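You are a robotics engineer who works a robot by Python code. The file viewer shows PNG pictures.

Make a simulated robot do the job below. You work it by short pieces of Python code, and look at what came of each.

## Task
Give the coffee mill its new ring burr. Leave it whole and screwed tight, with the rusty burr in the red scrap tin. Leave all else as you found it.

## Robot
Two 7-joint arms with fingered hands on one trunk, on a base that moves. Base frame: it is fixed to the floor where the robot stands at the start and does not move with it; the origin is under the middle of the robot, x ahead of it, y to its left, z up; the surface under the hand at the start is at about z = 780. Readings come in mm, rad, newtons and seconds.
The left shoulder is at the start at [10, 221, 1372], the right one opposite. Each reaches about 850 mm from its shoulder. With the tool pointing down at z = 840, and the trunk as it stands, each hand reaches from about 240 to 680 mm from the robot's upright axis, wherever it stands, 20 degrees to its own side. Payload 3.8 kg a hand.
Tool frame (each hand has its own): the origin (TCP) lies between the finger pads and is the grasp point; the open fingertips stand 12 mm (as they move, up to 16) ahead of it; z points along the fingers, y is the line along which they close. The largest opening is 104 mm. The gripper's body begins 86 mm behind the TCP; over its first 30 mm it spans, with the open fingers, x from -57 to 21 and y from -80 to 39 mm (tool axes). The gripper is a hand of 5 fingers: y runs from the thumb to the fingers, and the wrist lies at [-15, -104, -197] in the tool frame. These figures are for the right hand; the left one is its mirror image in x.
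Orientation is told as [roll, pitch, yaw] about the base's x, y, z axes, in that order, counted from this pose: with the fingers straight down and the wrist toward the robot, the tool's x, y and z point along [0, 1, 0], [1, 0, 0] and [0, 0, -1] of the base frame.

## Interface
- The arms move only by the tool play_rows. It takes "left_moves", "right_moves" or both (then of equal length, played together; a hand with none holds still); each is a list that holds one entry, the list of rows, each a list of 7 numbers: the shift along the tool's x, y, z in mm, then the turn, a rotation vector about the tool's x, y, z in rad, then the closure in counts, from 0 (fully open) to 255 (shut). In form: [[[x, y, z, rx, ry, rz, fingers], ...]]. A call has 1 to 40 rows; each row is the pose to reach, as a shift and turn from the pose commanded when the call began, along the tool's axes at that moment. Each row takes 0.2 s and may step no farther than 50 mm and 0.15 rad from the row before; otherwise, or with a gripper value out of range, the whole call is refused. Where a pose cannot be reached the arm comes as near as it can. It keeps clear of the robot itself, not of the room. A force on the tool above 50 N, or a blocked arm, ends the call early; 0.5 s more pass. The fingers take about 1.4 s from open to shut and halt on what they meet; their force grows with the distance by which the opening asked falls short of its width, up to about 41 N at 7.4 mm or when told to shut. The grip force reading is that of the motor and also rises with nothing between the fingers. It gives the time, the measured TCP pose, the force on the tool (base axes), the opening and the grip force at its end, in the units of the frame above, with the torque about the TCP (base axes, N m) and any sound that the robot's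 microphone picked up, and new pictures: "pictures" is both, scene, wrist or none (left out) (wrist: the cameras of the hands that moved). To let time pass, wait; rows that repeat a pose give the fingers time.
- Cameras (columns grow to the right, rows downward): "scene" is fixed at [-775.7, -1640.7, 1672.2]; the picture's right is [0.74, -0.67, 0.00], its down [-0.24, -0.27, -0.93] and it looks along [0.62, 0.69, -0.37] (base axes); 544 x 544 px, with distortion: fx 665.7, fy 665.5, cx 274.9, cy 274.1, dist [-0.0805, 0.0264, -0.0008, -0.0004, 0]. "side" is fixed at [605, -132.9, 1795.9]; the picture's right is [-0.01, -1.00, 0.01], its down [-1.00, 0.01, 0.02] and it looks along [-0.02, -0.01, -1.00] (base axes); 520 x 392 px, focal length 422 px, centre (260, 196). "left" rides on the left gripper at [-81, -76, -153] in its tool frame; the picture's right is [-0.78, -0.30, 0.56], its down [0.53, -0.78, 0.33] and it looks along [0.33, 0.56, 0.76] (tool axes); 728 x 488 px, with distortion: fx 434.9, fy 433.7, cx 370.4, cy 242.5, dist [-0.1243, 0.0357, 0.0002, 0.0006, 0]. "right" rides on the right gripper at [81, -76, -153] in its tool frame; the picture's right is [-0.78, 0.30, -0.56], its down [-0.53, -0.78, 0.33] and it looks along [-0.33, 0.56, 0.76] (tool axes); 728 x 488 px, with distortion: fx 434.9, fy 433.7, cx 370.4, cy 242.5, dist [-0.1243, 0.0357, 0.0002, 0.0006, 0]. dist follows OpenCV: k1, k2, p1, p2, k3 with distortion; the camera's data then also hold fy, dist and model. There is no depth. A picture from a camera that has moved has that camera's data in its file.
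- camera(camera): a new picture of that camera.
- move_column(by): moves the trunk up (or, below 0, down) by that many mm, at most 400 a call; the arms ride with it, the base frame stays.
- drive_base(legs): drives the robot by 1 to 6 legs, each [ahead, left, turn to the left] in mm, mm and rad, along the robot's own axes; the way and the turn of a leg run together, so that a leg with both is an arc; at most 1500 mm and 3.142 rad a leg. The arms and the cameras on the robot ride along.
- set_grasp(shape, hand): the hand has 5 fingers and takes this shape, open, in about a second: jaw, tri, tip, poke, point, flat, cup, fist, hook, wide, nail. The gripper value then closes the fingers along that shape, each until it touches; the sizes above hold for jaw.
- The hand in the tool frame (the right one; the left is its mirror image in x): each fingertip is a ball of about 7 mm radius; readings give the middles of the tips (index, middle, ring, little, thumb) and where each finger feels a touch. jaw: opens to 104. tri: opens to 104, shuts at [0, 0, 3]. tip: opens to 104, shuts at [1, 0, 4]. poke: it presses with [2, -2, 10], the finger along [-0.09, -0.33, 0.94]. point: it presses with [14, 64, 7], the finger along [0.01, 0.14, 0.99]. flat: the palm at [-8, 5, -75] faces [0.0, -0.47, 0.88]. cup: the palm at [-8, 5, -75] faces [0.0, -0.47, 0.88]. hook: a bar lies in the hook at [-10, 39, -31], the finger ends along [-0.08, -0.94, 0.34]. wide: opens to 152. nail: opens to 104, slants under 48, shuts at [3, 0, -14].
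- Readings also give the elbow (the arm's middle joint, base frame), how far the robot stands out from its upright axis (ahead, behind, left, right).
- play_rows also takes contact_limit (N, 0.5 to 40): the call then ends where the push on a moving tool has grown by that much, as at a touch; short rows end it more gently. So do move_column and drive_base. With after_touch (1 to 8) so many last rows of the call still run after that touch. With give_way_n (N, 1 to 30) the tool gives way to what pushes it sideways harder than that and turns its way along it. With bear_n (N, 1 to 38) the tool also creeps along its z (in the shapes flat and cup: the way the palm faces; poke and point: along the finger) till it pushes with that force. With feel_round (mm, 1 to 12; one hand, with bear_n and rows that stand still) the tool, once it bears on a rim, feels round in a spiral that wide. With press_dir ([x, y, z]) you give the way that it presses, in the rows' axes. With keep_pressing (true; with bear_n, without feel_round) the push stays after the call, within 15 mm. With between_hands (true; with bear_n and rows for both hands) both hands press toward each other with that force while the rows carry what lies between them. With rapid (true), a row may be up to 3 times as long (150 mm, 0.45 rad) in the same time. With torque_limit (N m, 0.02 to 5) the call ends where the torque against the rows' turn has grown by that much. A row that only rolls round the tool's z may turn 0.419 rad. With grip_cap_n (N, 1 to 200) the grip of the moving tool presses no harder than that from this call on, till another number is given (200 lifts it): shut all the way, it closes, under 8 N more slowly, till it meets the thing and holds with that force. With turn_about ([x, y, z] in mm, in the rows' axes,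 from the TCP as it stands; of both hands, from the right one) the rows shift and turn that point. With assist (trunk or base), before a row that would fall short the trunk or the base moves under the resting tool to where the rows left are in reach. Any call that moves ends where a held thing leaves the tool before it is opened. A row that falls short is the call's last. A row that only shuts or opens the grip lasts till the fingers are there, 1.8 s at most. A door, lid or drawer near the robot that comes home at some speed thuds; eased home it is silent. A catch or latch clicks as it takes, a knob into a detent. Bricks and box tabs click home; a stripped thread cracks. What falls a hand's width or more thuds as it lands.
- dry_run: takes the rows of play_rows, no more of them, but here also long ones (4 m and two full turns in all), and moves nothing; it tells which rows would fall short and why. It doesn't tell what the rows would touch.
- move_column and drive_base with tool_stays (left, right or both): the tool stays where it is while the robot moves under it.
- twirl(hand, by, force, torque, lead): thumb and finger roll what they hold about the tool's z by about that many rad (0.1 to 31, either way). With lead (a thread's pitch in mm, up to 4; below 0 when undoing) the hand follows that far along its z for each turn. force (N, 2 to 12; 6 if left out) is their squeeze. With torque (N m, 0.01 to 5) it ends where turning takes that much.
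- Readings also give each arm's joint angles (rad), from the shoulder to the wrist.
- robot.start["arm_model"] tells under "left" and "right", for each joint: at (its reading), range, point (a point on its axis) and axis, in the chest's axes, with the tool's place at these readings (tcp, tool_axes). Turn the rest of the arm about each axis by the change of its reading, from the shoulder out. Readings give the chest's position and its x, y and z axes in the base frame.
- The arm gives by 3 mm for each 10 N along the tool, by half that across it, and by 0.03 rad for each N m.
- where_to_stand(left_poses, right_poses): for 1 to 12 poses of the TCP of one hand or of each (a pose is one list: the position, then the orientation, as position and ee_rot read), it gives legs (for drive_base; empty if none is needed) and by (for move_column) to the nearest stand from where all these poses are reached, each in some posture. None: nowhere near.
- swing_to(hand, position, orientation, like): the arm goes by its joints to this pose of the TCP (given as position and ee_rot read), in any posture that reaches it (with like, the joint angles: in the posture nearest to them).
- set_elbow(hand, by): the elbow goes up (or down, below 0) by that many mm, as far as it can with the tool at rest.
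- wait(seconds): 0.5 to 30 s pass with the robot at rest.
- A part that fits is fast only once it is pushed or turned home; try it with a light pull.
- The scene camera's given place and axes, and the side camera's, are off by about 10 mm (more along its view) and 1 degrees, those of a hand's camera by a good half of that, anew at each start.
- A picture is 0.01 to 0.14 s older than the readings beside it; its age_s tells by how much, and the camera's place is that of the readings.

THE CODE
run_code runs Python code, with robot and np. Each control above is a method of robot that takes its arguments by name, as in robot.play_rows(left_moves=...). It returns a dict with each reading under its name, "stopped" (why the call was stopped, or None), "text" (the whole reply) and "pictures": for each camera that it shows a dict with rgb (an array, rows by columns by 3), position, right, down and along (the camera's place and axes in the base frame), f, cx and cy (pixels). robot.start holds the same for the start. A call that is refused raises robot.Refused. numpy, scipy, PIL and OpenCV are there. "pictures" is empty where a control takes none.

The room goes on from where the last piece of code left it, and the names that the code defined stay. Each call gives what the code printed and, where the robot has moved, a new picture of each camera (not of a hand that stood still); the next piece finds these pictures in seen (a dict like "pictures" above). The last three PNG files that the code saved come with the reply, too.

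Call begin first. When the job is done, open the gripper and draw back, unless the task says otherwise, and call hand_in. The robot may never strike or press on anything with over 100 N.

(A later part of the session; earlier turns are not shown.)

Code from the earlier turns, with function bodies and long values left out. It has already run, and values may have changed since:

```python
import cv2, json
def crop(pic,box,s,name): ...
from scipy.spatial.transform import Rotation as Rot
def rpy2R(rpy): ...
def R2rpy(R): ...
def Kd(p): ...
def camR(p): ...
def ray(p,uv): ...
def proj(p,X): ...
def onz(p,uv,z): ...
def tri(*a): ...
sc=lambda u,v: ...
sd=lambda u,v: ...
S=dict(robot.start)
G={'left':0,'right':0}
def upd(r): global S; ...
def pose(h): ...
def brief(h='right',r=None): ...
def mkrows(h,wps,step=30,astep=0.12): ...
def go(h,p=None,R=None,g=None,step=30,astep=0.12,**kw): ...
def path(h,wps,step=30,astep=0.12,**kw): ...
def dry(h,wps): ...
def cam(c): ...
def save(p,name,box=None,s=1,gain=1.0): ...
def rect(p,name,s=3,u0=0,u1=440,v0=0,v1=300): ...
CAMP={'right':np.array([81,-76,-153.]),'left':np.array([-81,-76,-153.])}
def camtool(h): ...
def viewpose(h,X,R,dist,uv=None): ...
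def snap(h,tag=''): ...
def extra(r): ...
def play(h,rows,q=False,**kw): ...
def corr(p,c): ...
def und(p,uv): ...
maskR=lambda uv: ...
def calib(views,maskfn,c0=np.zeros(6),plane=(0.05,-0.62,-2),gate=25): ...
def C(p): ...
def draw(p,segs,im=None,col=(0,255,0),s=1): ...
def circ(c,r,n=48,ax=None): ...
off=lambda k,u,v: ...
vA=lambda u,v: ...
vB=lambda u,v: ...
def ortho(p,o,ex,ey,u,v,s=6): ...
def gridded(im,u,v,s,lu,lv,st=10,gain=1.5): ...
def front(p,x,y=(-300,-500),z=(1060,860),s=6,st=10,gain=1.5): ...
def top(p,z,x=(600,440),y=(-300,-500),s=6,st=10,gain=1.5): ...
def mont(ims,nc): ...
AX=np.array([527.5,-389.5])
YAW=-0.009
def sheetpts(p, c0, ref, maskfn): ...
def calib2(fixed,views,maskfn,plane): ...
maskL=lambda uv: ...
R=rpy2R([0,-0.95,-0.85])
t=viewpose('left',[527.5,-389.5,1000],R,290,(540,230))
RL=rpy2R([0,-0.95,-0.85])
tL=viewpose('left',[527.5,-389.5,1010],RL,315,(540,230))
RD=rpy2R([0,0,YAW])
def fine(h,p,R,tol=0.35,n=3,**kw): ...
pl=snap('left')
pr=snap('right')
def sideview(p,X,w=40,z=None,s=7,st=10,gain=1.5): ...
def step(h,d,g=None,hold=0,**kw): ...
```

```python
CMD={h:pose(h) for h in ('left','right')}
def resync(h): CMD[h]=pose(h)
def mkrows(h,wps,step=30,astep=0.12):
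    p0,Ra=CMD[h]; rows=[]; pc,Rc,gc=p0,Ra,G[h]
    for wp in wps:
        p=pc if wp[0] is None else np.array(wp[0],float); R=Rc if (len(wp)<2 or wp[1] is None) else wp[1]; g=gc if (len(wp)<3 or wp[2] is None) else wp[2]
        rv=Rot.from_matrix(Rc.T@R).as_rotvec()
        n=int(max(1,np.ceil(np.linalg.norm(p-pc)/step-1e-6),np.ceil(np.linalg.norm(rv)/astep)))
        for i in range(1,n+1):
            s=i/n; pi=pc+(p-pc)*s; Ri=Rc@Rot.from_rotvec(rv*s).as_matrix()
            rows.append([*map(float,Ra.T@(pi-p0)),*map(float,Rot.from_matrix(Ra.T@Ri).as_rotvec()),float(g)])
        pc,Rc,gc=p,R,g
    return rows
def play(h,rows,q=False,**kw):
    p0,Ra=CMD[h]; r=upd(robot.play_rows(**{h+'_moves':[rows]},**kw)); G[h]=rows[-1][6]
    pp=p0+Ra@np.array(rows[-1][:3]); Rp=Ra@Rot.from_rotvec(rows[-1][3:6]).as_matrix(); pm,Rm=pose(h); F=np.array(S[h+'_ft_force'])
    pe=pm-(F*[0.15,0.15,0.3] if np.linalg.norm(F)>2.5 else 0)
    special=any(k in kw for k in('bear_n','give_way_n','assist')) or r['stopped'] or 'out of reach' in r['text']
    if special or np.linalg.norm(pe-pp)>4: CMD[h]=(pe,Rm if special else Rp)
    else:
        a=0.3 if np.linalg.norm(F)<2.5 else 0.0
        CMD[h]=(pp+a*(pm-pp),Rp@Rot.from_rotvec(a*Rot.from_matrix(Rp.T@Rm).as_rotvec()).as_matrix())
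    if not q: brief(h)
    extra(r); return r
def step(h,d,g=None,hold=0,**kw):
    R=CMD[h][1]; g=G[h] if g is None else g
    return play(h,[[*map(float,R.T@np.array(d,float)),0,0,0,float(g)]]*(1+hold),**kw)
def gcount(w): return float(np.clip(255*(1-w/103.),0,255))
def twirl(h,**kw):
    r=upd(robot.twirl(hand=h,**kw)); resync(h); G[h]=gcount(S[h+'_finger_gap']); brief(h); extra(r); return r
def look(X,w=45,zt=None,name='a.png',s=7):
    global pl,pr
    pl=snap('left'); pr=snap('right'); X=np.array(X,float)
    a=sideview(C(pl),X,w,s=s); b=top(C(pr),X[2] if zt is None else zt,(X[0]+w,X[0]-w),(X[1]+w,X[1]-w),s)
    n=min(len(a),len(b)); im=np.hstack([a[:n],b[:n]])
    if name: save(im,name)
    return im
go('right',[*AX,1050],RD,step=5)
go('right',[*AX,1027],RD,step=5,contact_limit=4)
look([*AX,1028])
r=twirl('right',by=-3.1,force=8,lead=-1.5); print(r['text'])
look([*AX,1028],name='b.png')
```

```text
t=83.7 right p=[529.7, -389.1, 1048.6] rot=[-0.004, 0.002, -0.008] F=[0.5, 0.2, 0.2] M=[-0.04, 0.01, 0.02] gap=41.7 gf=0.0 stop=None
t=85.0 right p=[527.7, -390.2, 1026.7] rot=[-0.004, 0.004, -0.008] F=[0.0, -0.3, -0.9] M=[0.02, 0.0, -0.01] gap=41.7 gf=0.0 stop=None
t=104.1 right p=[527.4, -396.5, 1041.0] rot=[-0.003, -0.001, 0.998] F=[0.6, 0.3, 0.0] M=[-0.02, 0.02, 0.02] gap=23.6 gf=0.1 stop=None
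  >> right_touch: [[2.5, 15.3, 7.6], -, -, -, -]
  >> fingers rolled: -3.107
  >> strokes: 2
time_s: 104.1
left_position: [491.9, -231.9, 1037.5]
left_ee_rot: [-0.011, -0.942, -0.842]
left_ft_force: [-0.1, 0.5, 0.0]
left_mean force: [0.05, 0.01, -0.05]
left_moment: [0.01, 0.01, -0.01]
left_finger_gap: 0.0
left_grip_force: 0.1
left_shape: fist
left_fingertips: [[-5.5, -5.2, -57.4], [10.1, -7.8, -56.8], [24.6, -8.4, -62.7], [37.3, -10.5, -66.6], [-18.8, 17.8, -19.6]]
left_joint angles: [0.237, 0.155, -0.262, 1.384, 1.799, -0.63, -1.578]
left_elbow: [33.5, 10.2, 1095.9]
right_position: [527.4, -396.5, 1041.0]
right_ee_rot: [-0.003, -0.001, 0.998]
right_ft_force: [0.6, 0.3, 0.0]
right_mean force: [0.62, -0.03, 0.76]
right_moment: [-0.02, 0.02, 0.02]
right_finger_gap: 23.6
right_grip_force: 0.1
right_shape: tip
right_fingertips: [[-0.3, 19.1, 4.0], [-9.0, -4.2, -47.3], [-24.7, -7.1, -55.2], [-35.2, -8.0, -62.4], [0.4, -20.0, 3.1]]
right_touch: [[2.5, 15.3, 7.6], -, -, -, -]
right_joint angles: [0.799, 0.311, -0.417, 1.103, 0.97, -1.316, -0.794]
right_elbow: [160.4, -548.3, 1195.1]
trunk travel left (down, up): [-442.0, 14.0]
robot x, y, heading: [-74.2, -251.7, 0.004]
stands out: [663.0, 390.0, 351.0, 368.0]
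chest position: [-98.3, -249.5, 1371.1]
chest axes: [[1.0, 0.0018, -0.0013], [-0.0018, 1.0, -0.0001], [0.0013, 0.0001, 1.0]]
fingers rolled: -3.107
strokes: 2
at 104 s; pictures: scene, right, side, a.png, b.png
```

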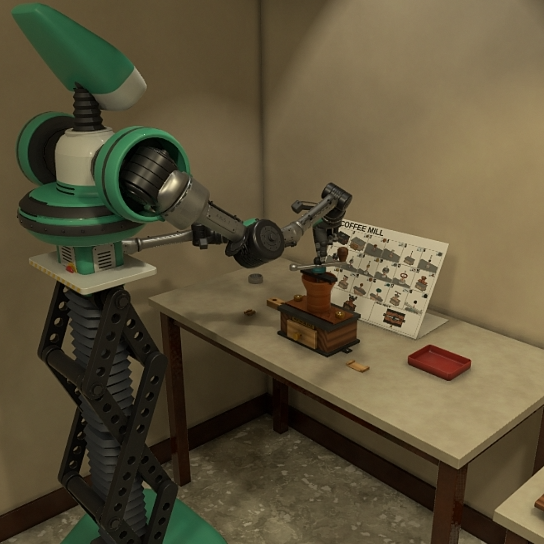

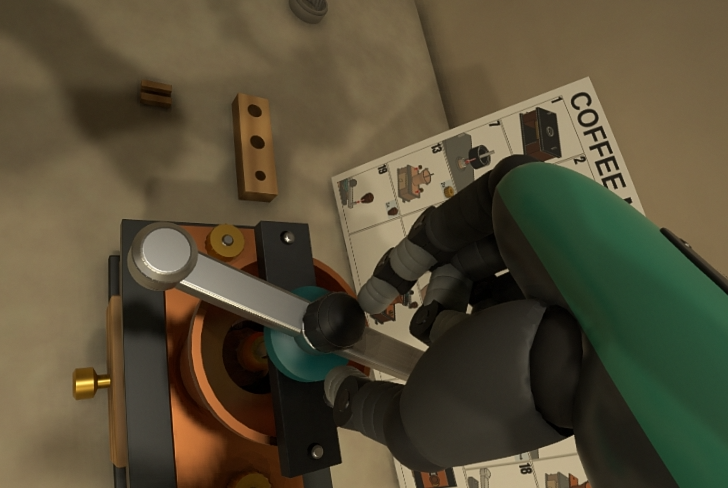

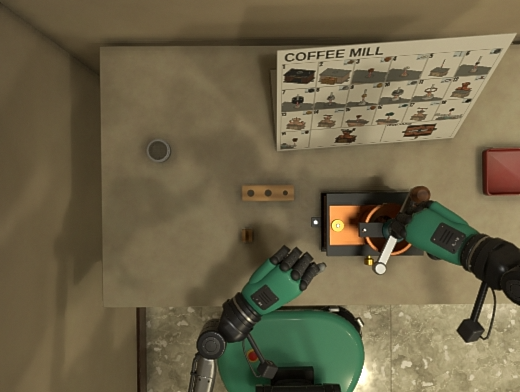

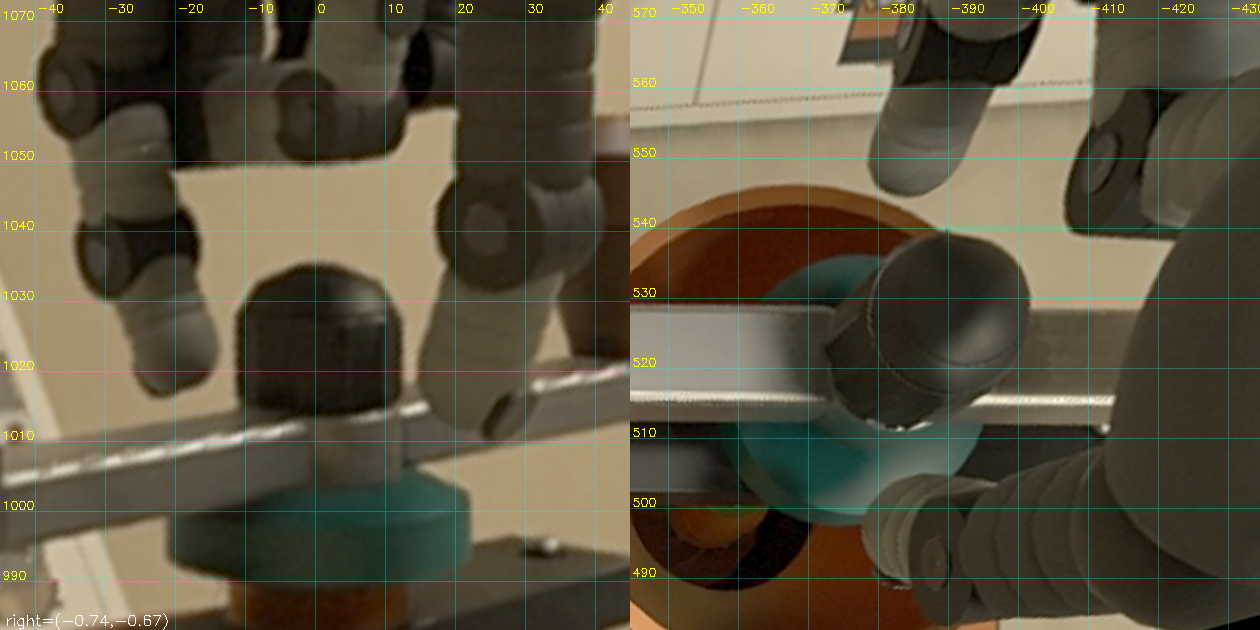

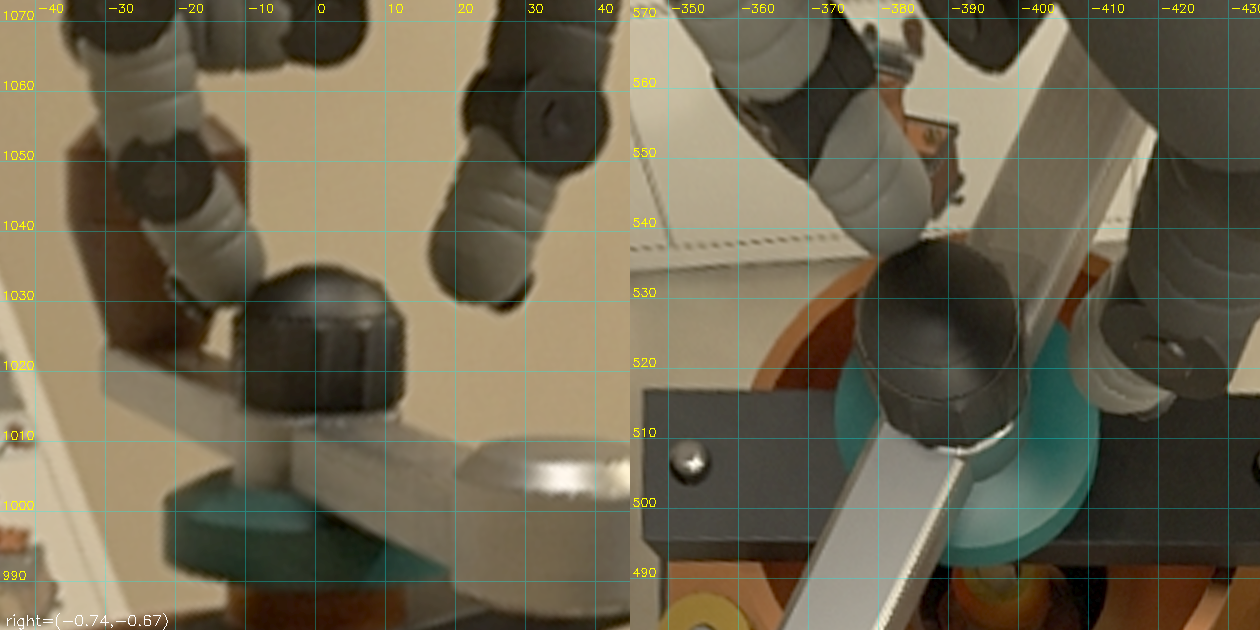

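```python
step('right',[0,3,8],g=150)
R1=rpy2R([0,0,1.0])
go('right',[*AX,1050],R1,step=5)
pr=snap('right'); pl=snap('left')
save(top(C(pr),1016,(620,430),(-300,-490),5),'a.png')
```

```text
t=104.9 right p=[527.3, -392.9, 1048.5] rot=[-0.003, 0.001, 0.998] F=[1.3, 0.4, -0.3] M=[0.01, 0.03, 0.03] gap=40.6 gf=0.1 stop=None
t=106.1 right p=[528.1, -389.8, 1049.1] rot=[-0.003, 0.001, 0.998] F=[-0.4, 0.3, -0.3] M=[-0.03, 0.02, -0.01] gap=41.0 gf=0.0 stop=None
at 106 s; pictures: scene, right, side, a.png
```

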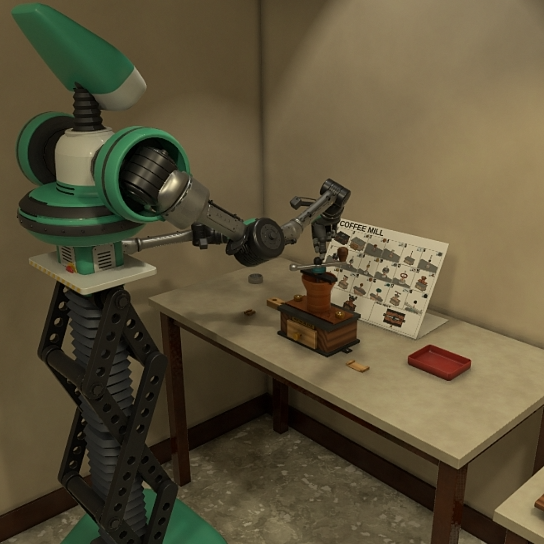

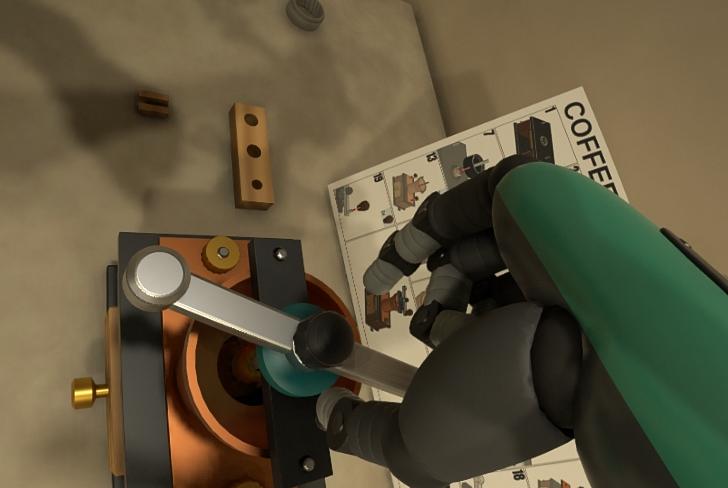

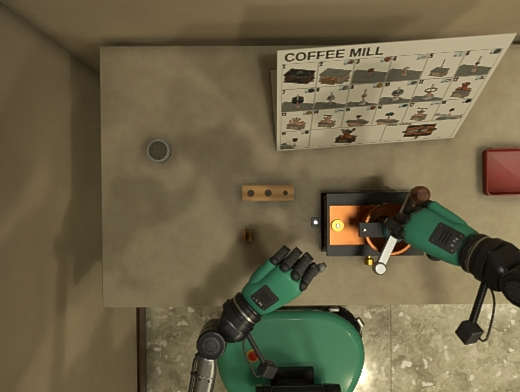

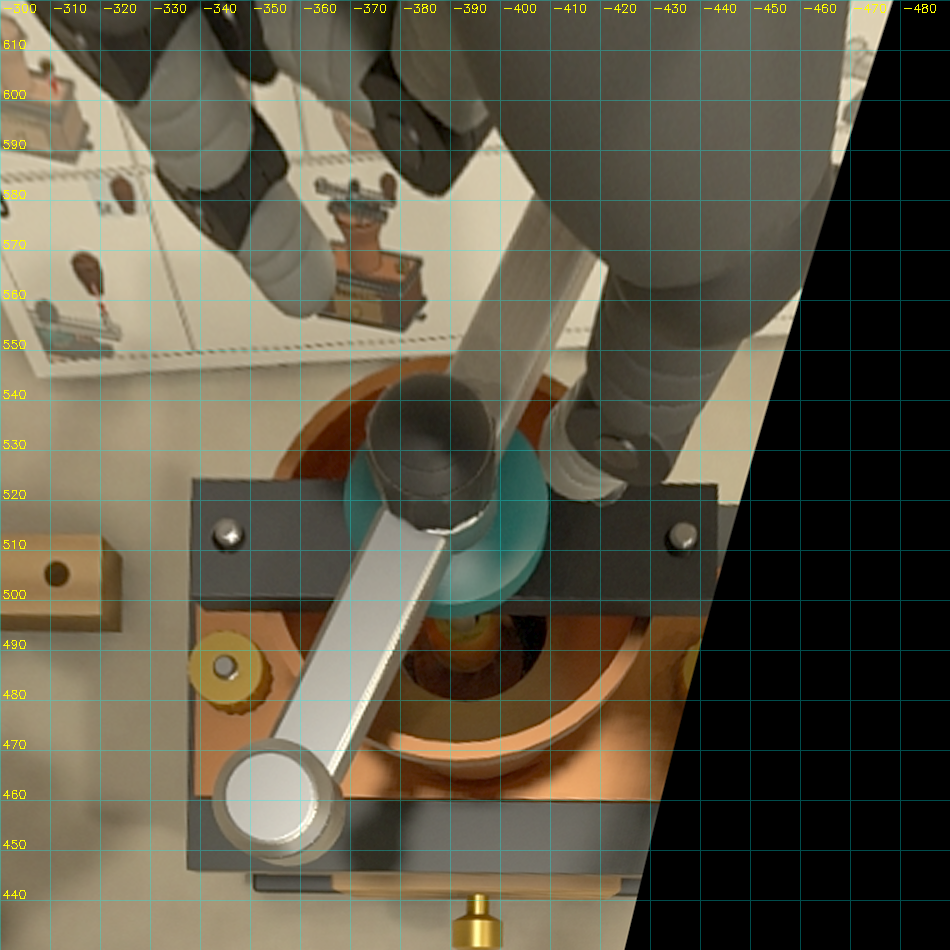

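```python
go('right',[*AX,1027],R1,step=5,contact_limit=4)
step('right',[0,0,0],g=255,hold=1,grip_cap_n=12); print(S['right_fingertips'])
def turn(h,a,dz=0,n=None,**kw):
    # a>0: counter-clockwise seen from above (tool pointing down)
    n=n or int(np.ceil(abs(a)/0.12)); g=G[h]
    return play(h,[[0,0,-dz*i/n,0,0,-a*i/n,g] for i in range(1,n+1)],**kw)
turn('right',-0.55,torque_limit=0.3)
turn('right',-0.565,torque_limit=0.3)
look([*AX,1016],w=90,s=3.5)
```

```text
t=107.5 right p=[529.1, -391.4, 1027.9] rot=[-0.003, 0.001, 0.998] F=[-0.3, -0.6, -0.4] M=[-0.01, 0.02, 0.0] gap=41.0 gf=0.1 stop=None
t=109.4 right p=[529.4, -391.5, 1028.4] rot=[-0.003, -0.001, 0.998] F=[1.3, 0.2, 0.2] M=[-0.04, 0.0, -0.03] gap=15.0 gf=5.6 stop=None
  >> right_touch: [[1.2, 12.9, 4.4], -, -, -, [1.4, -10.5, 2.5]]
[[0.9, 15.2, 4.5], [-9.2, -4.2, -55.5], [-24.9, -7.1, -63.5], [-36.1, -7.4, -67.6], [-0.1, -14.8, 3.1]]
t=111.1 right p=[532.2, -396.4, 1027.6] rot=[-0.002, -0.006, 0.444] F=[8.7, -6.8, 1.7] M=[-0.04, -0.03, -0.06] gap=9.4 gf=12.1 stop=None
  >> right_touch: [[3.7, 6.9, 4.8], -, -, -, [-0.7, -5.0, 2.4]]
t=112.5 right p=[530.8, -396.2, 1027.4] rot=[0.004, -0.007, -0.117] F=[6.4, -8.9, 0.1] M=[-0.01, 0.01, 0.06] gap=6.3 gf=12.4 stop=None
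  >> right_touch: [[1.2, 2.4, 2.1], -, -, -, [-1.8, -4.7, 1.4]]
at 113 s; pictures: scene, right, side, a.png
```

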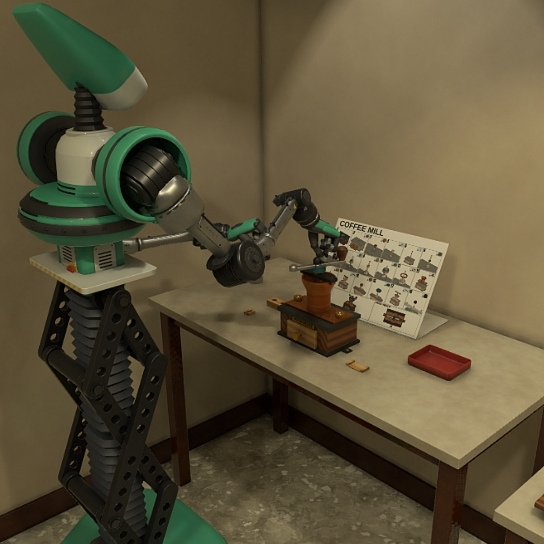

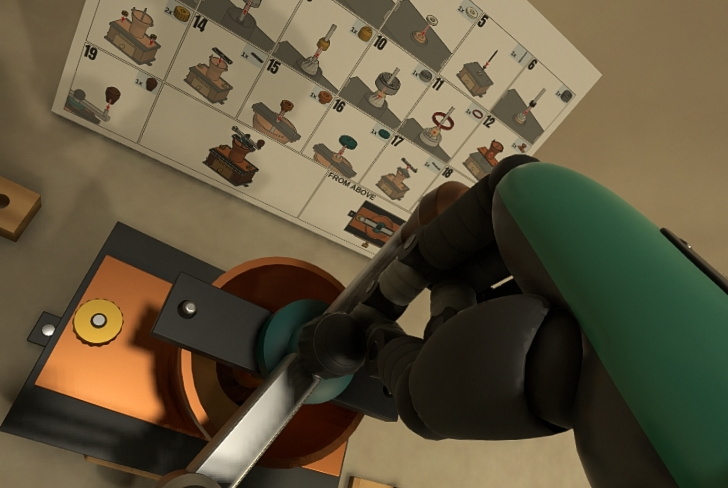

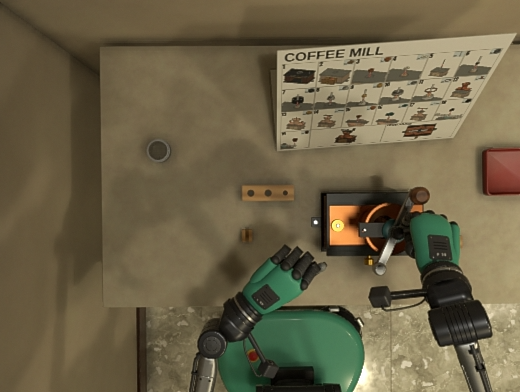

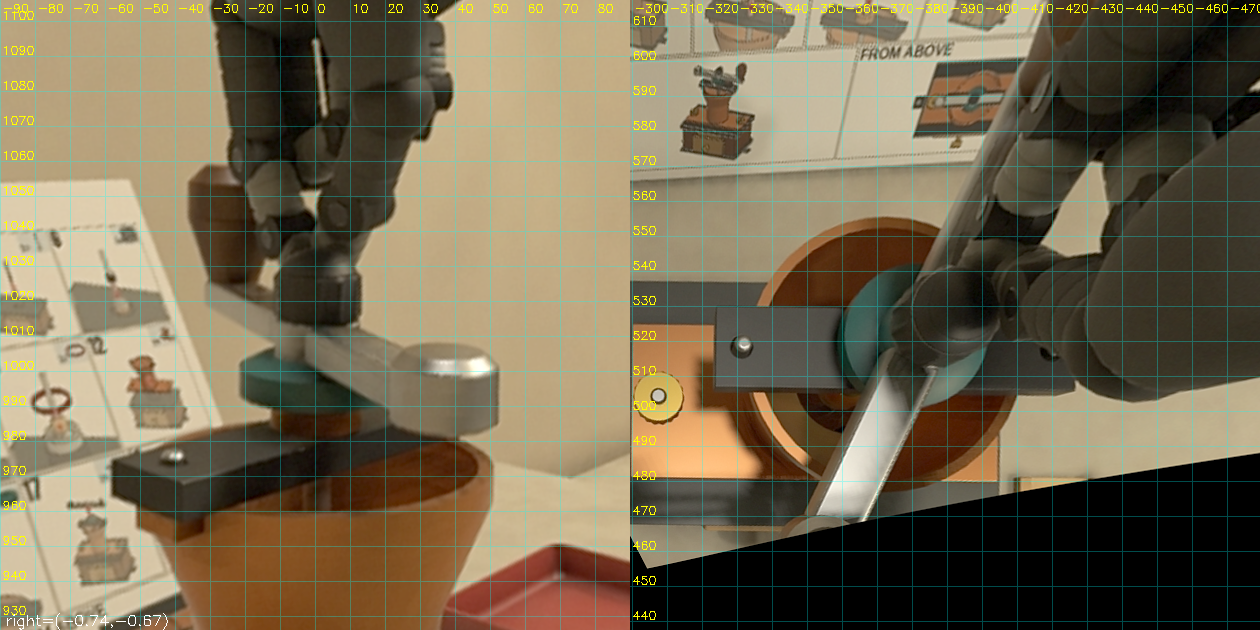

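```python
step('right',[0,0,0],g=140,hold=1)
resync('right'); go('right',[*AX,1075],rpy2R([0,0,0]),step=8)
upd(robot.set_grasp(shape='tri',hand='right')); G['right']=0
go('right',[*AX,1075],rpy2R([0,0,1.05]),g=140)
def settle(h,p,R,n=3,tol=0.7):
    p=np.array(p,float)
    for i in range(n):
        if np.linalg.norm((pose(h)[0]-p))<tol: break
        go(h,p,R,q=True)
    brief(h)
R1=rpy2R([0,0,1.05])
go('right',[*AX,1045],R1,step=8); settle('right',[*AX,1045],R1)
go('right',[*AX,1027],R1,step=5,contact_limit=4); settle('right',[*AX,1027],R1)
print(CMD['right'][0],S['right_fingertips'])
look([*AX,1025])
```

```text
t=115.2 right p=[530.8, -399.2, 1031.0] rot=[0.0, -0.011, -0.128] F=[0.8, 0.7, -0.7] M=[0.02, 0.0, -0.01] gap=44.9 gf=0.0 stop=None
t=116.8 right p=[523.7, -381.0, 1071.3] rot=[0.003, 0.006, 0.013] F=[0.3, -0.2, -0.6] M=[-0.04, -0.01, 0.0] gap=44.9 gf=0.0 stop=None
t=120.0 right p=[528.2, -388.9, 1074.4] rot=[0.007, 0.002, 1.068] F=[0.4, -0.5, 0.5] M=[-0.01, -0.01, 0.0] gap=46.4 gf=0.0 stop=None
t=121.3 right p=[528.0, -388.5, 1044.9] rot=[0.009, 0.005, 1.058] F=[0.2, 0.1, 0.3] M=[0.0, -0.02, -0.03] gap=46.5 gf=0.0 stop=None
t=122.7 right p=[528.6, -390.1, 1045.1] rot=[-0.001, -0.002, 1.055] F=[0.4, -0.3, -0.8] M=[0.01, 0.01, 0.0] gap=46.5 gf=0.1 stop=None
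t=123.9 right p=[528.2, -389.0, 1027.5] rot=[0.0, -0.004, 1.048] F=[-0.4, -0.6, 1.0] M=[0.05, -0.02, -0.01] gap=46.5 gf=0.0 stop=None
t=125.8 right p=[526.4, -389.4, 1026.5] rot=[0.002, 0.004, 1.047] F=[0.3, -0.7, 0.2] M=[-0.04, -0.01, 0.03] gap=46.5 gf=0.1 stop=None
[ 527.17 -389.47 1026.85] [[9.2, 29.7, 3.3], [-9.5, 29.5, 3.8], [-24.7, -7.3, -54.7], [-36.2, -8.3, -61.2], [-0.2, -31.9, 3.4]]
at 126 s; pictures: scene, right, side, a.png
```

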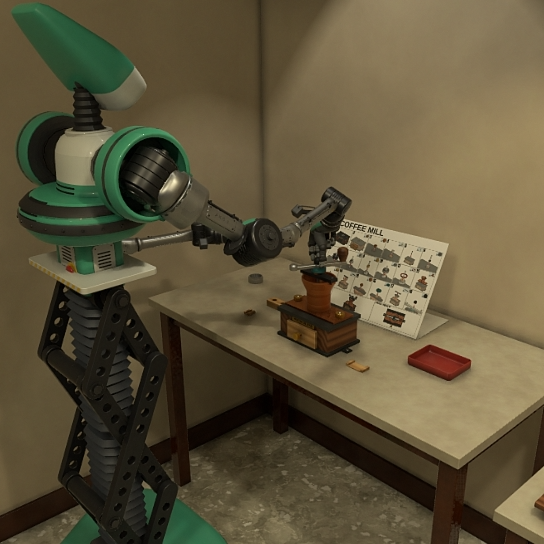

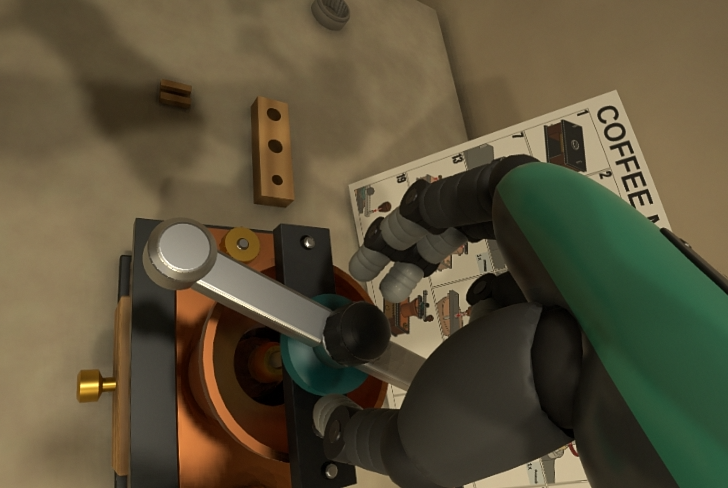

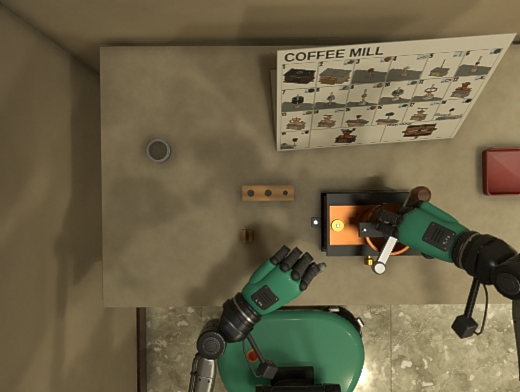

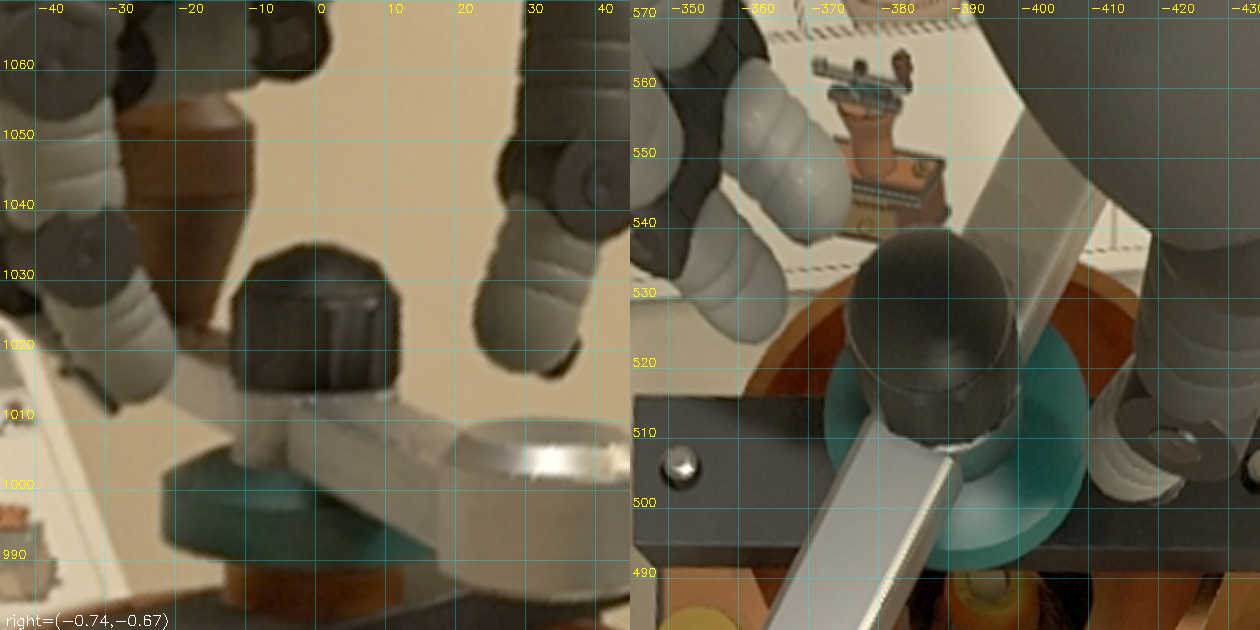

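```python
step('right',[0,0,0],g=255,hold=2,grip_cap_n=15); print(S['right_fingertips'])
for i in range(3):
    turn('right',-0.12); print(S['right_fingertips'])
look([*AX,1016],w=90,s=3.5)
```

```text
t=128.1 right p=[526.7, -389.4, 1026.4] rot=[0.002, 0.002, 1.047] F=[0.8, 0.3, -0.3] M=[0.03, -0.04, -0.05] gap=15.1 gf=12.2 stop=None
  >> right_touch: [[6.9, 10.8, 4.0], [-5.6, 9.8, 4.1], -, -, [0.3, -12.6, 2.8]]
[[10.2, 15.0, 3.6], [-9.6, 11.7, 3.4], [-25.1, -6.5, -63.0], [-36.2, -6.4, -68.2], [-0.3, -17.0, 3.2]]
t=128.9 right p=[528.2, -390.3, 1026.9] rot=[-0.001, -0.004, 0.933] F=[1.5, -3.2, 3.2] M=[-0.14, -0.12, -0.03] gap=12.0 gf=14.3 stop=None
  >> right_touch: [[9.1, 12.9, 4.2], [-6.2, 7.5, 7.6], -, -, [-1.6, -9.2, 1.3]]
[[10.0, 13.4, 4.0], [-8.7, 6.7, 2.7], [-25.4, -4.2, -66.4], [-36.3, -6.0, -70.0], [-1.9, -10.9, 0.1]]
t=129.8 right p=[534.0, -391.6, 1031.8] rot=[-0.006, -0.003, 0.809] F=[17.9, -9.3, 6.6] M=[-0.09, -0.03, -0.1] gap=7.2 gf=15.1 stop=None
  >> right_touch: [[8.7, 8.7, 3.7], -, -, -, [1.9, 1.4, 1.1]]
[[10.0, 11.8, 4.2], [-9.5, 1.0, -0.4], [-25.4, -4.2, -66.4], [-37.8, -6.5, -71.6], [1.7, 3.6, -3.8]]
t=130.7 right p=[533.9, -392.6, 1032.0] rot=[-0.011, -0.005, 0.688] F=[12.4, -7.4, 6.1] M=[-0.09, 0.0, -0.01] gap=0.0 gf=15.1 stop=None
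[[11.1, 8.7, 4.9], [-10.8, -4.4, -1.3], [-25.4, -4.2, -66.4], [-37.8, -6.5, -71.6], [1.1, 6.0, -2.9]]
at 131 s; pictures: scene, right, side, a.png
```

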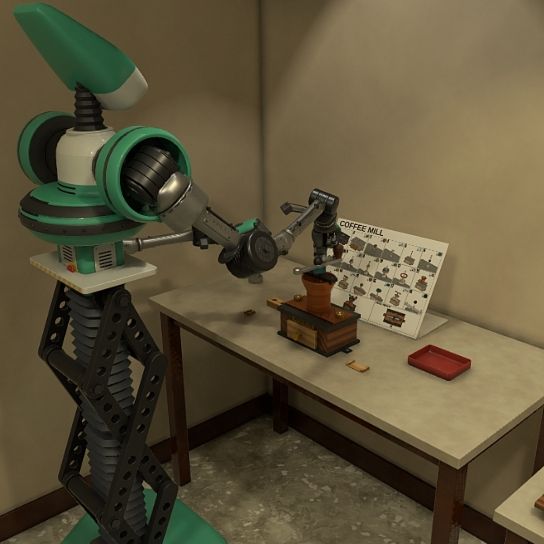

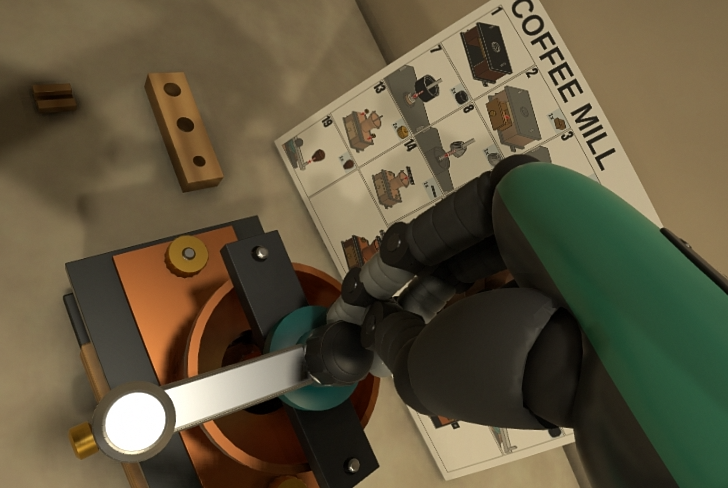

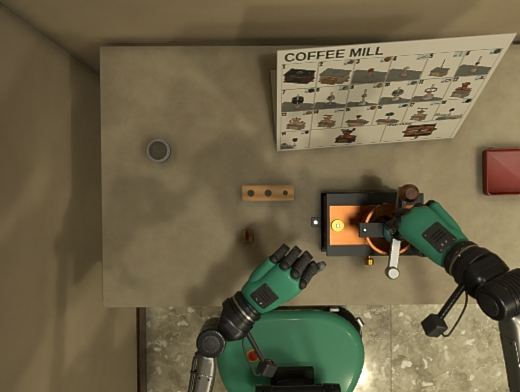

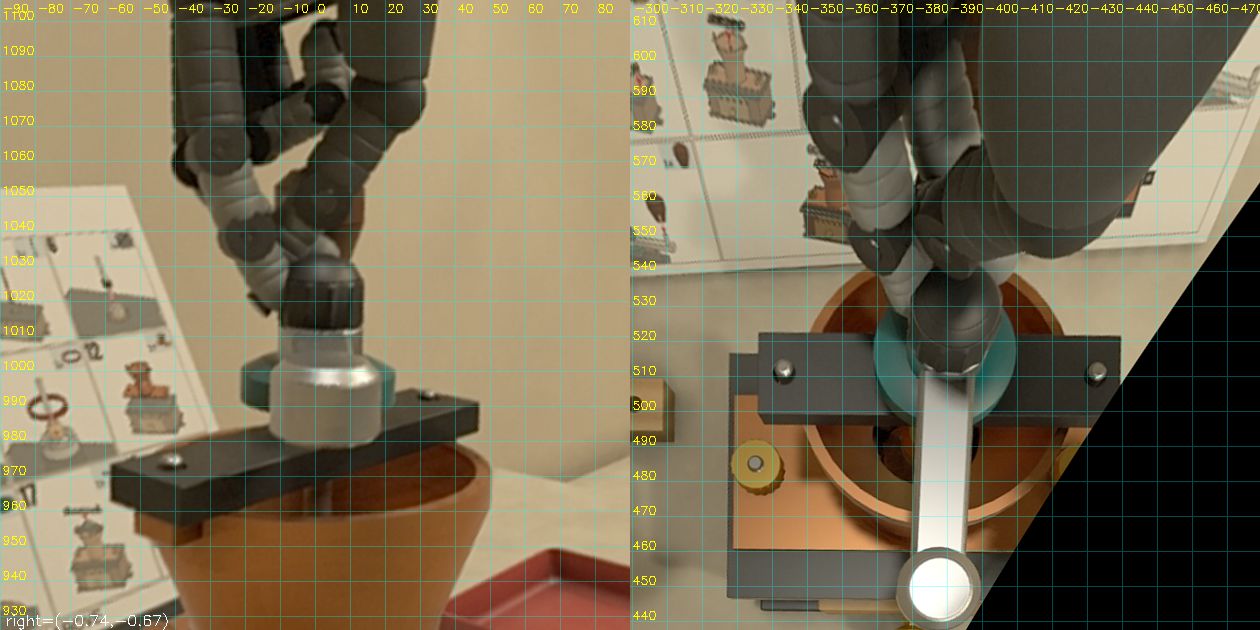

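```python
R=CMD['right'][1]
play('right',[[0,0,0,0,0,0,140]]*2)
for i in range(2):
    r=upd(robot.wait(seconds=1)); brief()
play('right',[[0,0,0,0,0,0,140]]*1)
play('right',[[0,0,-5,0,0,0,140]]*1)
play('right',[[0,0,-20,0,0,0,140],[0,0,-45,0,0,0,140]])
print(CMD['right'][0])
```

```text
t=136.7 right p=[529.7, -388.2, 1029.7] rot=[-0.003, -0.008, 0.693] F=[0.0, -0.2, -0.2] M=[-0.03, -0.01, -0.02] gap=46.8 gf=0.1 stop=None
t=137.7 right p=[530.2, -388.3, 1029.2] rot=[-0.003, -0.008, 0.693] F=[0.5, 0.2, 0.9] M=[-0.01, 0.01, 0.0] gap=46.8 gf=0.1 stop=None
t=138.7 right p=[530.0, -388.6, 1028.5] rot=[-0.003, -0.008, 0.693] F=[-0.3, 0.0, -0.7] M=[0.01, -0.04, 0.0] gap=46.8 gf=0.2 stop=None
t=139.0 right p=[530.0, -388.6, 1028.5] rot=[-0.003, -0.008, 0.693] F=[-0.4, 1.3, 0.8] M=[-0.02, -0.03, 0.01] gap=46.8 gf=0.0 stop=None
t=139.6 right p=[527.3, -388.7, 1033.3] rot=[0.004, 0.004, 0.691] F=[0.1, 1.2, -0.6] M=[-0.03, -0.01, 0.01] gap=46.8 gf=0.0 stop=None
t=140.5 right p=[527.0, -389.2, 1077.9] rot=[0.004, 0.004, 0.691] F=[0.9, 0.6, -0.3] M=[0.0, 0.03, 0.02] gap=46.6 gf=0.1 stop=None
[ 528.79 -389.18 1078.72]
at 140 s; pictures: scene, right, side
```

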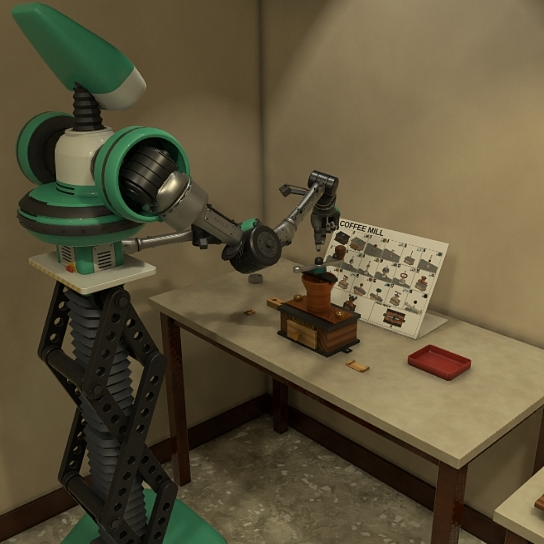

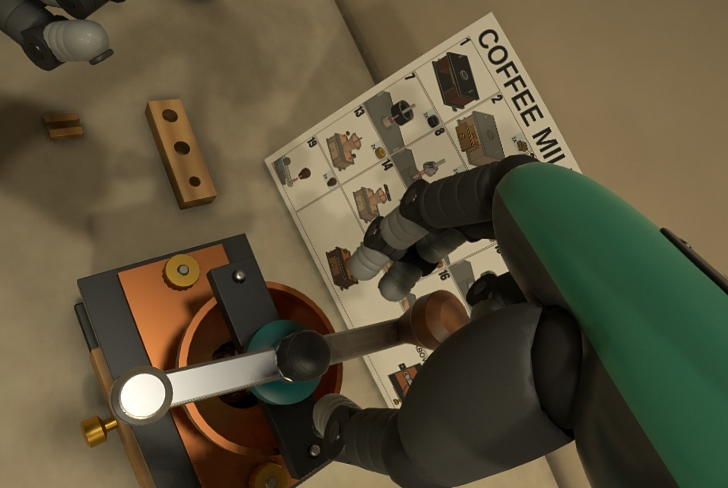

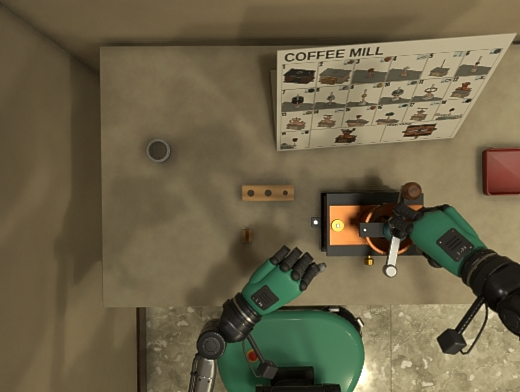

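```python
pr=snap('right'); c=C(pr)
cw=onz(c,(141,395),1021); print(cw,np.linalg.norm(cw[:2]-AX)); th=np.arctan2(-(cw[0]-AX[0]),cw[1]-AX[1]); print(th)
def knobpos(th,r=75): return AX+r*np.array([np.sin(th),-np.cos(th)])
k=knobpos(th); print(k)
Rk=rpy2R([0,0,th-0.3])
path('right',[([*AX,1095],),([*k,1095],Rk,100)])
go('right',[*k,1049],Rk,step=6,contact_limit=4)
look([*k,1048],w=60,s=5)
```

```text
[ 454.15 -373.63 1021.  ] 75.04812906163127
1.3577750104639144
[ 600.8  -405.36]
t=142.2 right p=[595.0, -403.6, 1093.6] rot=[-0.002, 0.0, 1.048] F=[0.2, 0.2, 0.6] M=[0.0, 0.01, 0.03] gap=61.0 gf=0.0 stop=None
  >> right hand out of reach, approached as far as the arm can: row 5 (row 5: the arm is stretched; short by 3.0 mm and 0.017 rad)
t=143.0 right p=[596.2, -405.3, 1088.2] rot=[-0.002, -0.001, 1.046] F=[0.8, 0.7, 0.3] M=[0.0, 0.01, -0.03] gap=61.0 gf=0.1 stop=None
  >> right hand out of reach, approached as far as the arm can: row 2 (row 2: the arm is stretched; short by 6.0 mm and 0.0 rad)
at 143 s; pictures: scene, right, side, a.png
```

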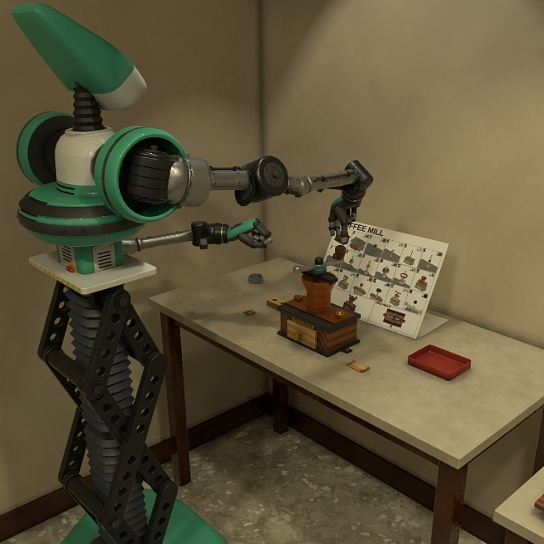

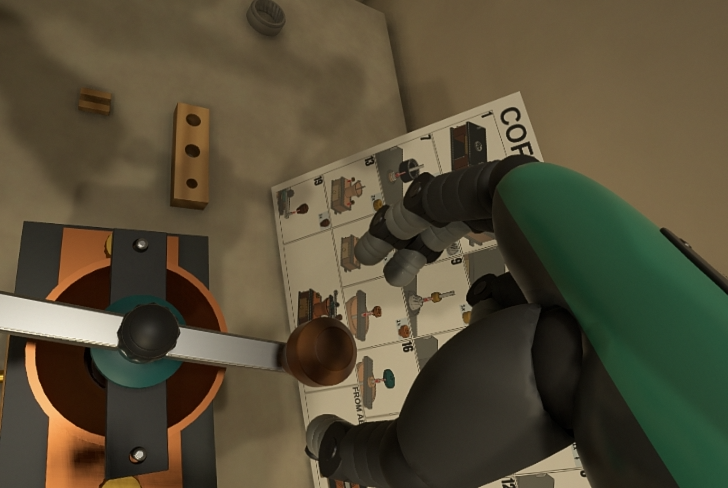

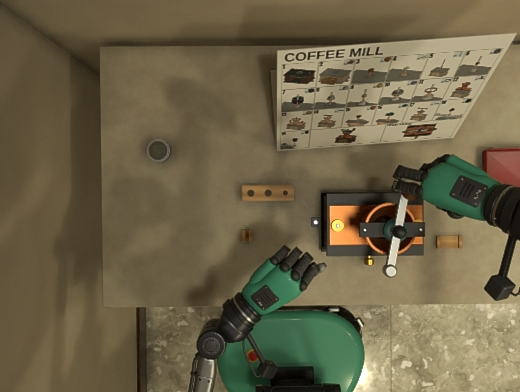

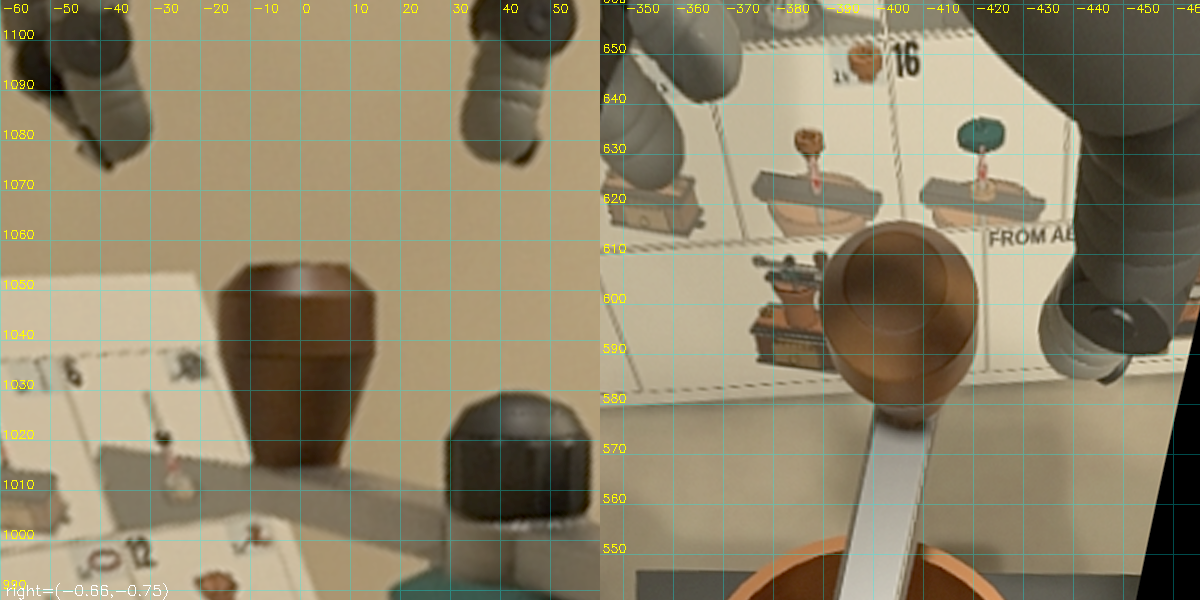

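```python
def drive(legs,**kw):
    r=upd(robot.drive_base(legs=legs,**kw)); resync('left'); resync('right'); print(S['robot x, y, heading'],r['stopped']); extra(r); return r
drive([[70,-50,0]],tool_stays='both'); brief('left'); brief('right')
go('right',[*k,1075],Rk,step=8)
go('right',[*k,1048],Rk,step=6,contact_limit=4)
step('right',[0,0,0],g=gcount(36),hold=1)
look([*k,1048],w=60,s=5)
```

```text
[0.4, -297.9, 0.001] None
t=145.8 left p=[491.4, -232.2, 1038.8] rot=[-0.01, -0.941, -0.844] F=[-1.4, -0.3, 0.3] M=[-0.01, 0.01, 0.03] gap=0.0 gf=0.1 stop=None
t=145.8 right p=[595.7, -404.7, 1087.8] rot=[-0.004, -0.001, 1.046] F=[0.8, -0.7, 1.1] M=[-0.05, 0.02, 0.02] gap=61.0 gf=0.0 stop=None
t=146.6 right p=[600.2, -404.0, 1074.3] rot=[-0.002, 0.0, 1.056] F=[-0.3, -0.3, -0.8] M=[0.03, -0.01, 0.02] gap=61.0 gf=0.1 stop=None
t=148.0 right p=[601.6, -404.5, 1047.3] rot=[-0.002, 0.0, 1.056] F=[-0.6, 0.5, -1.1] M=[0.0, -0.01, 0.02] gap=61.0 gf=0.0 stop=None
t=149.5 right p=[601.8, -404.5, 1047.8] rot=[-0.002, 0.0, 1.056] F=[0.1, -0.9, -0.7] M=[0.0, -0.01, -0.01] gap=35.5 gf=0.0 stop=None
at 150 s; pictures: scene, right, side, a.png
```

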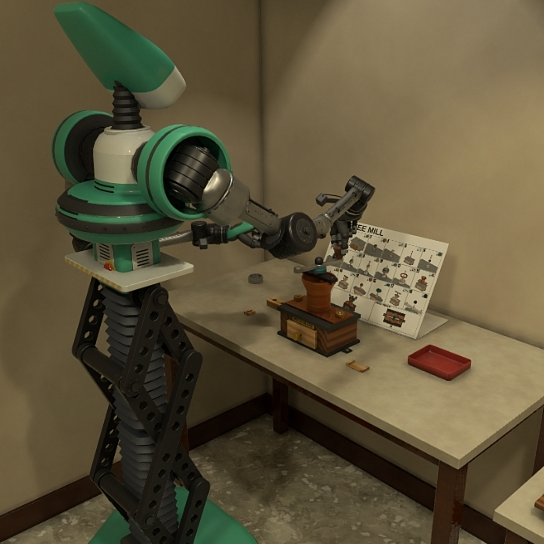

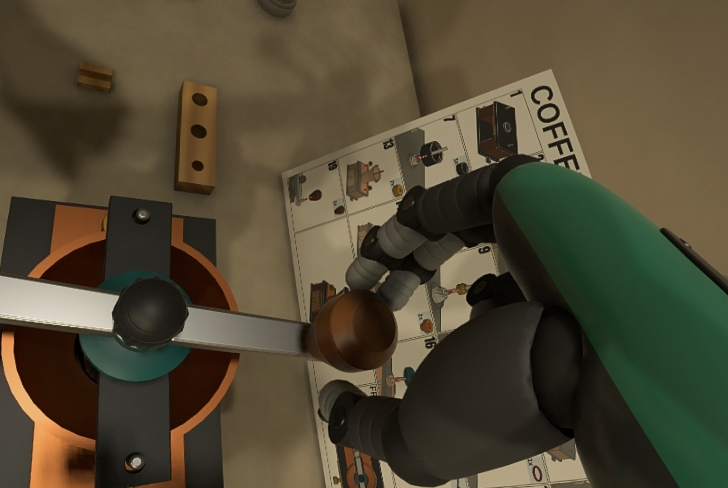

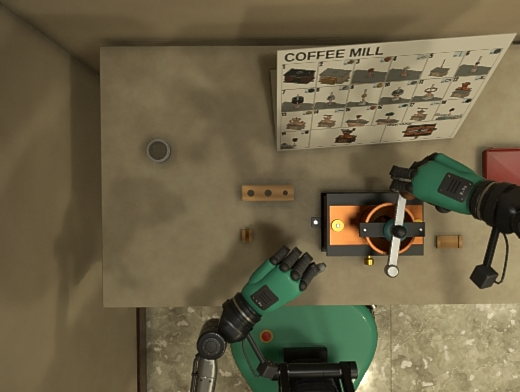

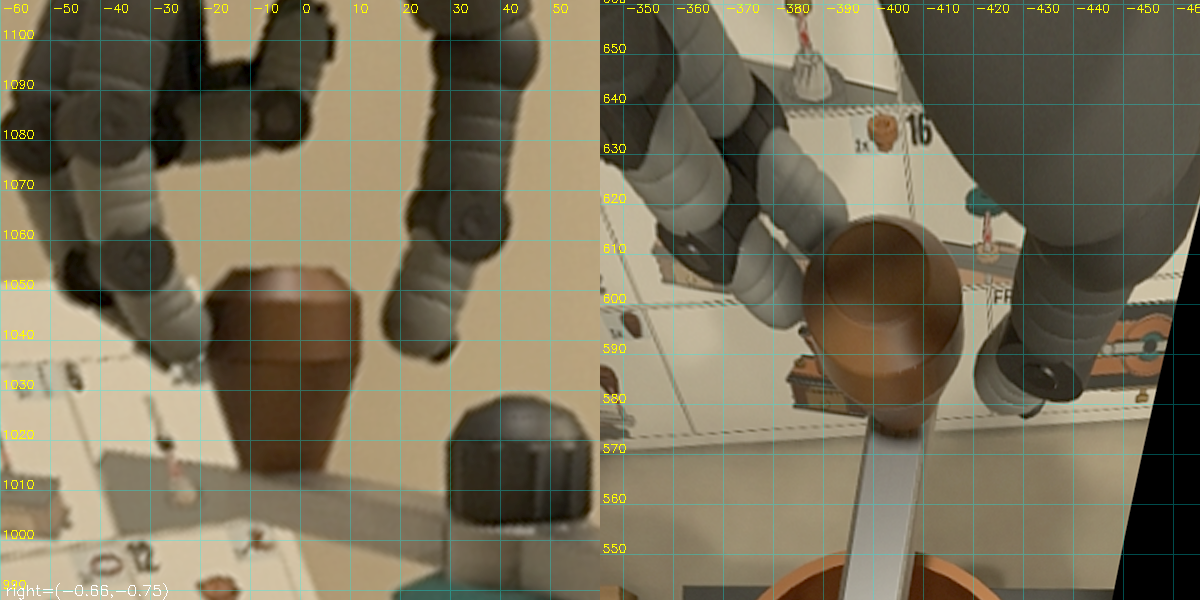

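```python
ths=np.linspace(th,YAW-0.04,21)[1:]
wps=[([*knobpos(t),1048],rpy2R([0,0,t-0.3*t/th])) for t in ths]
path('right',wps,contact_limit=8)
pr=snap('right'); save(top(C(pr),1016,(580,470),(-290,-490),5),'a.png')
```

```text
t=154.4 right p=[522.6, -463.9, 1049.0] rot=[0.002, 0.002, -0.038] F=[-0.4, 0.0, 0.5] M=[0.0, -0.04, -0.01] gap=36.2 gf=0.1 stop=None
at 154 s; pictures: scene, right, side, a.png
```

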